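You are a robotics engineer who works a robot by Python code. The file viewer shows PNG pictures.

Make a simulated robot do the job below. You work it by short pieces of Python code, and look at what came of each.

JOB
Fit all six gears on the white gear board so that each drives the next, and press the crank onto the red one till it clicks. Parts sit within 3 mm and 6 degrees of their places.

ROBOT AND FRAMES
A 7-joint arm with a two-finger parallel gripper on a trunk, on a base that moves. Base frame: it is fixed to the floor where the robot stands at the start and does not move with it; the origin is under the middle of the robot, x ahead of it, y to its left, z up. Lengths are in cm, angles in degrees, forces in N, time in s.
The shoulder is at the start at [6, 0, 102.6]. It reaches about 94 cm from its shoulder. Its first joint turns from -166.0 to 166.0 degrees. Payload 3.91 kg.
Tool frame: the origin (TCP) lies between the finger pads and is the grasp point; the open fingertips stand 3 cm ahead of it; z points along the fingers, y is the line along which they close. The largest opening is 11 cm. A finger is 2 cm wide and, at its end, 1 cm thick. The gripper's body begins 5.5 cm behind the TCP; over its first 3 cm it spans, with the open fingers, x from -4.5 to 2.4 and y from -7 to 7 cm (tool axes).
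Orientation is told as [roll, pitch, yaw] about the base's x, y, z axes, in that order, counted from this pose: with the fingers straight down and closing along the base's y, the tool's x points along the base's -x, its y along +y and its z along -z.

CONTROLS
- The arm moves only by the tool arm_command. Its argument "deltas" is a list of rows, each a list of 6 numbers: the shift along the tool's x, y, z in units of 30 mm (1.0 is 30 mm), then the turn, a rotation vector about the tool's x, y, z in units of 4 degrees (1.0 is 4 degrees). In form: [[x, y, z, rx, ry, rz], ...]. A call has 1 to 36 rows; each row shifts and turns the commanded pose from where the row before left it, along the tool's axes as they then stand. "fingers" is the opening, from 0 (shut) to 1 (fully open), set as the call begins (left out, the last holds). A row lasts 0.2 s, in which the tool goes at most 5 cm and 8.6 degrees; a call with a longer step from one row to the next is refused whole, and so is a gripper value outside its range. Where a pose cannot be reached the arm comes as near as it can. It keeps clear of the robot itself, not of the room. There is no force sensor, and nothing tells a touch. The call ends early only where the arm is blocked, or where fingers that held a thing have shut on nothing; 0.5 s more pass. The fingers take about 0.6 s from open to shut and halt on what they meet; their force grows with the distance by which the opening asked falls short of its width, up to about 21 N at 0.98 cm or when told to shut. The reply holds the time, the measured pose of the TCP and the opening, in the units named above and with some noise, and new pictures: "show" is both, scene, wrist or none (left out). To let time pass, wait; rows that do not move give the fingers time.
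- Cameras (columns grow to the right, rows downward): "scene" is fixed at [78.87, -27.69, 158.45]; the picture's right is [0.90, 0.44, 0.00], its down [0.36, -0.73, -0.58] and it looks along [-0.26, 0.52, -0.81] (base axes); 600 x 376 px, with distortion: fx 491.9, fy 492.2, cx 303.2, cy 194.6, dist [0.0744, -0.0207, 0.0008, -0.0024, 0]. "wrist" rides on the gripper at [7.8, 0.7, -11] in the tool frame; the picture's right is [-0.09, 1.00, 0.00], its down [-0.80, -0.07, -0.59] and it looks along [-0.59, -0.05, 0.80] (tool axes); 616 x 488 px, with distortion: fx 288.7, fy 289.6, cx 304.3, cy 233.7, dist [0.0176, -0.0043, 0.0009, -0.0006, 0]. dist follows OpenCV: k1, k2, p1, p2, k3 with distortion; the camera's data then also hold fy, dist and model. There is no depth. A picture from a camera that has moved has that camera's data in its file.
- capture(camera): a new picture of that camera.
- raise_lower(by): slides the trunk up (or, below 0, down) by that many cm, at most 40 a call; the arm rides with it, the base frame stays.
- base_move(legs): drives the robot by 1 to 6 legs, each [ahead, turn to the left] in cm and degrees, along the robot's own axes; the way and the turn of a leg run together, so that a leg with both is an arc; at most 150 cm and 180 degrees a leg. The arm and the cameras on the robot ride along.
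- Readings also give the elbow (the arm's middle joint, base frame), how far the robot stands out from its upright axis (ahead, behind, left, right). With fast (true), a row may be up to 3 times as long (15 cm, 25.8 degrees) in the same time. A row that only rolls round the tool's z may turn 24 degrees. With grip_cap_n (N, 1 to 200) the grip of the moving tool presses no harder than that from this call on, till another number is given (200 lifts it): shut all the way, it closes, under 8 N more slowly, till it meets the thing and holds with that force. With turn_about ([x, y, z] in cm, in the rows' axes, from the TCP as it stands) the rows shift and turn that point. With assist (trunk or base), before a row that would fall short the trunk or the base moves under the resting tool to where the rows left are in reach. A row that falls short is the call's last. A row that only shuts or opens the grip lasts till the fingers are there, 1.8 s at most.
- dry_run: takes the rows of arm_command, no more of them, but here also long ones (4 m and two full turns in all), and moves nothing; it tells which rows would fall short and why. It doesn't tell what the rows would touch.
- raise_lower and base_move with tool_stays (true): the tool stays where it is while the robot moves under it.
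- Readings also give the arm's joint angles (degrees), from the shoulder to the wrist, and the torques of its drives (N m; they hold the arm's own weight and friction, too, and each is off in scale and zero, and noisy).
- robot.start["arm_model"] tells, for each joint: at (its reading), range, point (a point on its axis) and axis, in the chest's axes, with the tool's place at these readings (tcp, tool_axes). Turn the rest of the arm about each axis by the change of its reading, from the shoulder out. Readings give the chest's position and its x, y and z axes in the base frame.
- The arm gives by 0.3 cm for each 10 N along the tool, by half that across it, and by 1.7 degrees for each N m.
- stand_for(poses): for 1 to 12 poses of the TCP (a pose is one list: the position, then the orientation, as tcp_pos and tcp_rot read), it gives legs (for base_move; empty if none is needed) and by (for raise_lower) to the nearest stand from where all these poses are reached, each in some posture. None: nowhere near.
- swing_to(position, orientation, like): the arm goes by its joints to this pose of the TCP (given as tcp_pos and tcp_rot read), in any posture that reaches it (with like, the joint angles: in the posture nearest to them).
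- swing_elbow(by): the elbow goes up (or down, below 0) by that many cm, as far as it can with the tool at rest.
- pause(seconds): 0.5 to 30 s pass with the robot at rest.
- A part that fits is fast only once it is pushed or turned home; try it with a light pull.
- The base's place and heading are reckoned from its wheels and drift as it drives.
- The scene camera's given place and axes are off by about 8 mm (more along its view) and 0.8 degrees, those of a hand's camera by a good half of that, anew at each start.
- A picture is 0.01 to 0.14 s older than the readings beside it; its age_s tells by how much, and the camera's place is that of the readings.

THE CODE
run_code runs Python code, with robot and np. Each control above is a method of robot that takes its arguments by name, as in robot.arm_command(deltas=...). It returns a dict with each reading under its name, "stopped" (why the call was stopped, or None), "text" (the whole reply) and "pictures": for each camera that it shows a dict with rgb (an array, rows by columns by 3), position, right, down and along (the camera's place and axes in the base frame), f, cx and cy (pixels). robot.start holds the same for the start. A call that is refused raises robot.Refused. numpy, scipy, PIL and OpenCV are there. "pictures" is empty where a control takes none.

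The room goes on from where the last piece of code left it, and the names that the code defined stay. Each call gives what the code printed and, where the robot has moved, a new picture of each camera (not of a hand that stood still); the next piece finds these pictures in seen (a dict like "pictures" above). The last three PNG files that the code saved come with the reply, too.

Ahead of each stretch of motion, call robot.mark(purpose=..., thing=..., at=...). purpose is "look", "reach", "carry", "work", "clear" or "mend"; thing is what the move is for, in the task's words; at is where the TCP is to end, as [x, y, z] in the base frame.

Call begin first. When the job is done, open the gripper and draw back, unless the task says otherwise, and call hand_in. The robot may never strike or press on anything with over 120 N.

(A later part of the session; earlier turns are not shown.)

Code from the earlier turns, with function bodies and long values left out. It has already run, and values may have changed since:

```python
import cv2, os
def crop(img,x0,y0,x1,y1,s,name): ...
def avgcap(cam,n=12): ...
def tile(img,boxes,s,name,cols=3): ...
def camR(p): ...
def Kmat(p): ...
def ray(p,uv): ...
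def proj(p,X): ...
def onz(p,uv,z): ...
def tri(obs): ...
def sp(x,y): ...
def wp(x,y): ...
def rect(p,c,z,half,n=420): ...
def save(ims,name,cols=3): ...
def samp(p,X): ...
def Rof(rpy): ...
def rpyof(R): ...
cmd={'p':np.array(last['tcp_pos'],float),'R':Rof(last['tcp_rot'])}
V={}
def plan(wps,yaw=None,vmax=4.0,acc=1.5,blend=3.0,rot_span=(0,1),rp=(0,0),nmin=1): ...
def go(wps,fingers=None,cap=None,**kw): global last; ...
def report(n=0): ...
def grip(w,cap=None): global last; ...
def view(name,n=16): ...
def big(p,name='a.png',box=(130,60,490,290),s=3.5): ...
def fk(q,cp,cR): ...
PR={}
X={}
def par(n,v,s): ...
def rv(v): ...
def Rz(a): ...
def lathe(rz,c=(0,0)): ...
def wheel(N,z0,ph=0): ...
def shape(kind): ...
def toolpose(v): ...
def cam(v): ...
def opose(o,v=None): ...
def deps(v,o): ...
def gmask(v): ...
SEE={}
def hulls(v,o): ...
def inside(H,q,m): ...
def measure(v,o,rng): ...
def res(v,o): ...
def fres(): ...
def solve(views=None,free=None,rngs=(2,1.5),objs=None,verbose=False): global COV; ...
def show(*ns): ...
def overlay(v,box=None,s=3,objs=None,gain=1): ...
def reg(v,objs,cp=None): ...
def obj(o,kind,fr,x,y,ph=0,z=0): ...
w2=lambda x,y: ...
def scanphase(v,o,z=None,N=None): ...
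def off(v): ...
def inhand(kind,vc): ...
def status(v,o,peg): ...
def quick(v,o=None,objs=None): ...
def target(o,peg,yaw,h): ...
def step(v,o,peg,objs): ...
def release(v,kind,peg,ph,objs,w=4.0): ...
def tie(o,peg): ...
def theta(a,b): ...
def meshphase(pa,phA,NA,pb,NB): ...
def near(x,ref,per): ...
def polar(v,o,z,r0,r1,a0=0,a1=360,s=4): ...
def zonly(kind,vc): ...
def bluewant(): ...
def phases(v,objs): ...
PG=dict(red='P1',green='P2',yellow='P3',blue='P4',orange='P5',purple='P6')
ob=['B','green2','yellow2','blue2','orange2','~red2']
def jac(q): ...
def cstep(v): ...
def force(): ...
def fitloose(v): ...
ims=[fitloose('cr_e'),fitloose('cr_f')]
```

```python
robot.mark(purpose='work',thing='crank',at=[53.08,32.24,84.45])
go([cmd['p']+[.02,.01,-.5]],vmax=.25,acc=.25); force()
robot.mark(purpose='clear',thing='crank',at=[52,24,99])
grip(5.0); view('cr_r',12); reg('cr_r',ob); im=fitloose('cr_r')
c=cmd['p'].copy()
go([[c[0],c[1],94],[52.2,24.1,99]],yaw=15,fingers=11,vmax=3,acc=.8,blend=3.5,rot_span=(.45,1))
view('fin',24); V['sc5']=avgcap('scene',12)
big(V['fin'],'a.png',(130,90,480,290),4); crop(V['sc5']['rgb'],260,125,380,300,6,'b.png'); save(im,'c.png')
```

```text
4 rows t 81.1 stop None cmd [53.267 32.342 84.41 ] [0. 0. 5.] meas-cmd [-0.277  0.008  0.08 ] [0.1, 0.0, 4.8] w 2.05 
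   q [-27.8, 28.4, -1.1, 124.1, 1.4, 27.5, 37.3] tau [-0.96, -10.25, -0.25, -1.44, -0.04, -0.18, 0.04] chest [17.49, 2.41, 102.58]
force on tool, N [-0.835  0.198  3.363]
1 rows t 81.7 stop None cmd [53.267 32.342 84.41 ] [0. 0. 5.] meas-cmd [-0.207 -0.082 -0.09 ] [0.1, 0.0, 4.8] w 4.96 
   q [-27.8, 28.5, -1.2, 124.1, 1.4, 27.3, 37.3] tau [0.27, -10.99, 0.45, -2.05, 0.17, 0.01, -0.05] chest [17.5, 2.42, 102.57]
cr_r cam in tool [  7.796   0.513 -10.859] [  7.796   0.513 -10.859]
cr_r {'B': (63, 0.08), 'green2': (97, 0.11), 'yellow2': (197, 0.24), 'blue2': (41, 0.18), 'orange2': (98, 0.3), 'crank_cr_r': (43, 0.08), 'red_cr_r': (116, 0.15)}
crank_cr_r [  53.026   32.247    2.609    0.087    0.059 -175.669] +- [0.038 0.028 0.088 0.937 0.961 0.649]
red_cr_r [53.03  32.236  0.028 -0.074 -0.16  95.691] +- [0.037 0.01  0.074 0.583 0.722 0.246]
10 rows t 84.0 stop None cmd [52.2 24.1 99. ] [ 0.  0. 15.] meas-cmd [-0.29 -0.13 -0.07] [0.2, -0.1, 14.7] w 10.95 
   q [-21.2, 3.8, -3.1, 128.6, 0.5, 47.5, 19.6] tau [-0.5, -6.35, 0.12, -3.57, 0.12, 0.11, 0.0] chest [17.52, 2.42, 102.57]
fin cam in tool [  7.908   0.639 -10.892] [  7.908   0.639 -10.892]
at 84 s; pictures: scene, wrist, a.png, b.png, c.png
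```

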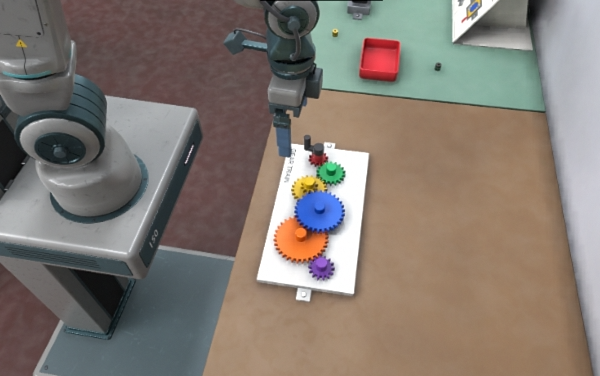

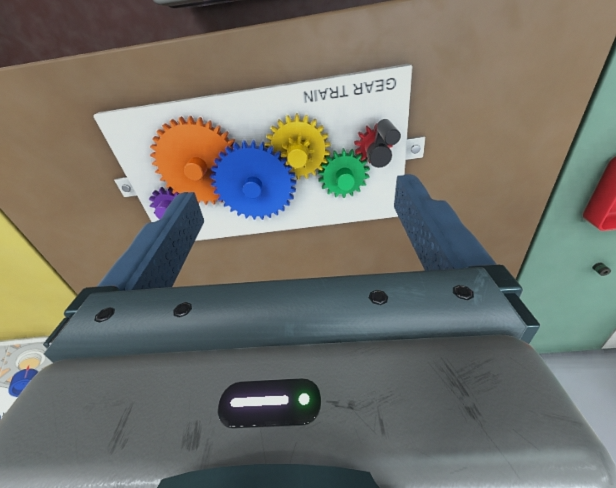

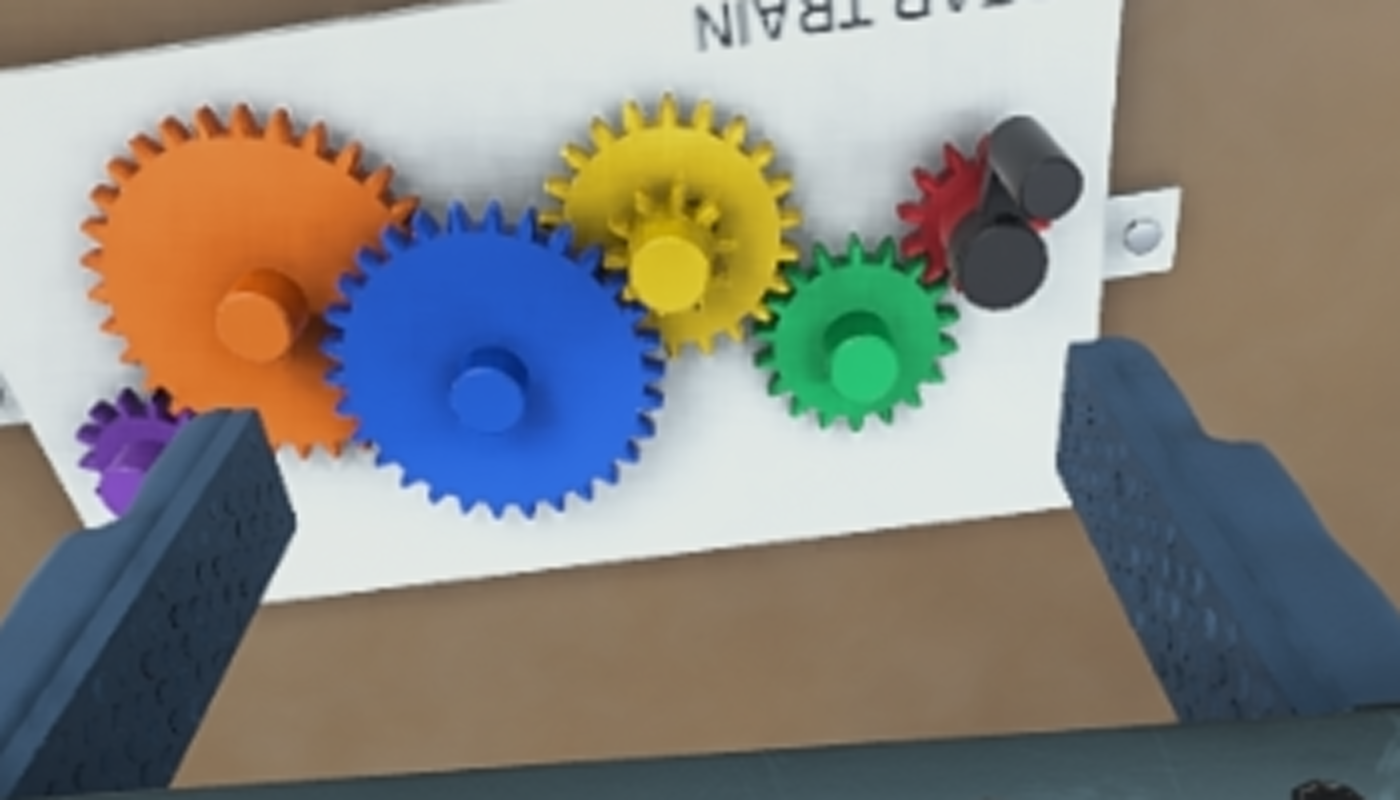

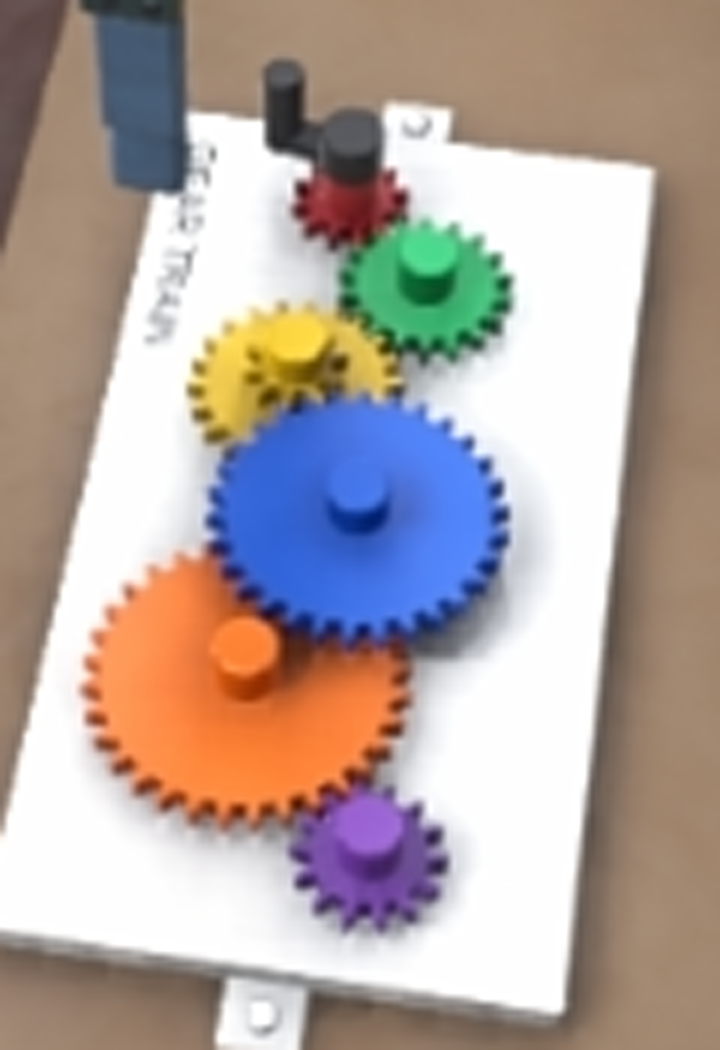

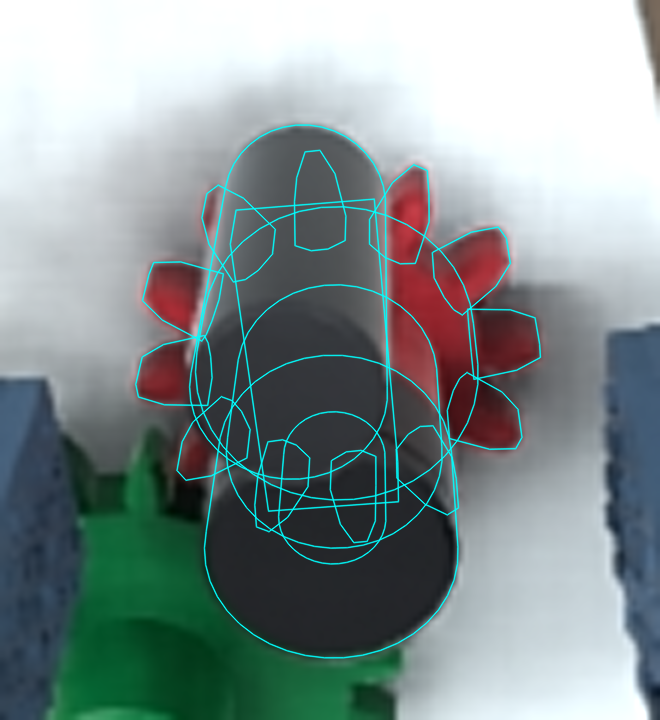

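```python
G3=[]
for k in PG:
    obj(k+'3',k,'zb',*X[k+'2'][:2],X[k+'2'][5],.05); PR[k+'3'][1][2:5]=[1,5,5]; G3.append(k+'3')
obj('crank3','crank','zb',*X['red2'][:2],-175.7,2.6); PR['crank3'][1][2:5]=[1,5,5]; G3.append('crank3')
reg('fin',['B']+G3); SEE['sc5']=list(G3); SEE['cr_r']=['B']+G3
solve(views=['fin','sc5','cr_r'],free=['v_fin','v_cr_r']+G3,rngs=(2,2,1.5,1.5),verbose=True)
for k,pg in PG.items(): print(k,'mm off',(10*(X[k+'3'][:3]-X[pg][:3])).round(1),'tilt',np.hypot(*X[k+'3'][3:5]).round(1))
print('crank vs red shoulder, mm',(10*(X['crank3'][:3]-X['red3'][:3]-[0,0,X['s_red'][1]])).round(1),'tilt',np.hypot(*X['crank3'][3:5]).round(1))
```

```text
fin {'B': (158, 0.16), 'red3': (37, 0.1), 'green3': (126, 0.13), 'yellow3': (148, 0.25), 'blue3': (140, 0.14), 'orange3': (184, 0.13), 'purple3': (31, 0.09), 'crank3': (62, 0.06)}
sc5 {'red3': (20, 0.15), 'green3': (40, 0.17), 'yellow3': (34, 0.19), 'blue3': (61, 0.16), 'orange3': (108, 0.15), 'purple3': (64, 0.15), 'crank3': (40, 0.13)}
cr_r {'B': (61, 0.07), 'red3': (119, 0.11), 'green3': (95, 0.09), 'yellow3': (197, 0.24), 'blue3': (41, 0.21), 'orange3': (68, 0.14), 'purple3': (39, 0.12), 'crank3': (44, 0.1)}
red mm off [-0.4 -0.1  0.5] tilt 0.5
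green mm off [-0.8  0.   0.6] tilt 0.2
yellow mm off [-0.4  0.3  0.8] tilt 1.1
blue mm off [-0.8 -0.5  0.6] tilt 0.1
orange mm off [-0.9 -0.   0.5] tilt 0.2
purple mm off [-0.5  0.4  1.1] tilt 1.3
crank vs red shoulder, mm [-0.   0.   0.6] tilt 0.4
at 84 s; pictures: none, as the robot has not moved
```

Request:
hand_in()

```text
Handed in.
```

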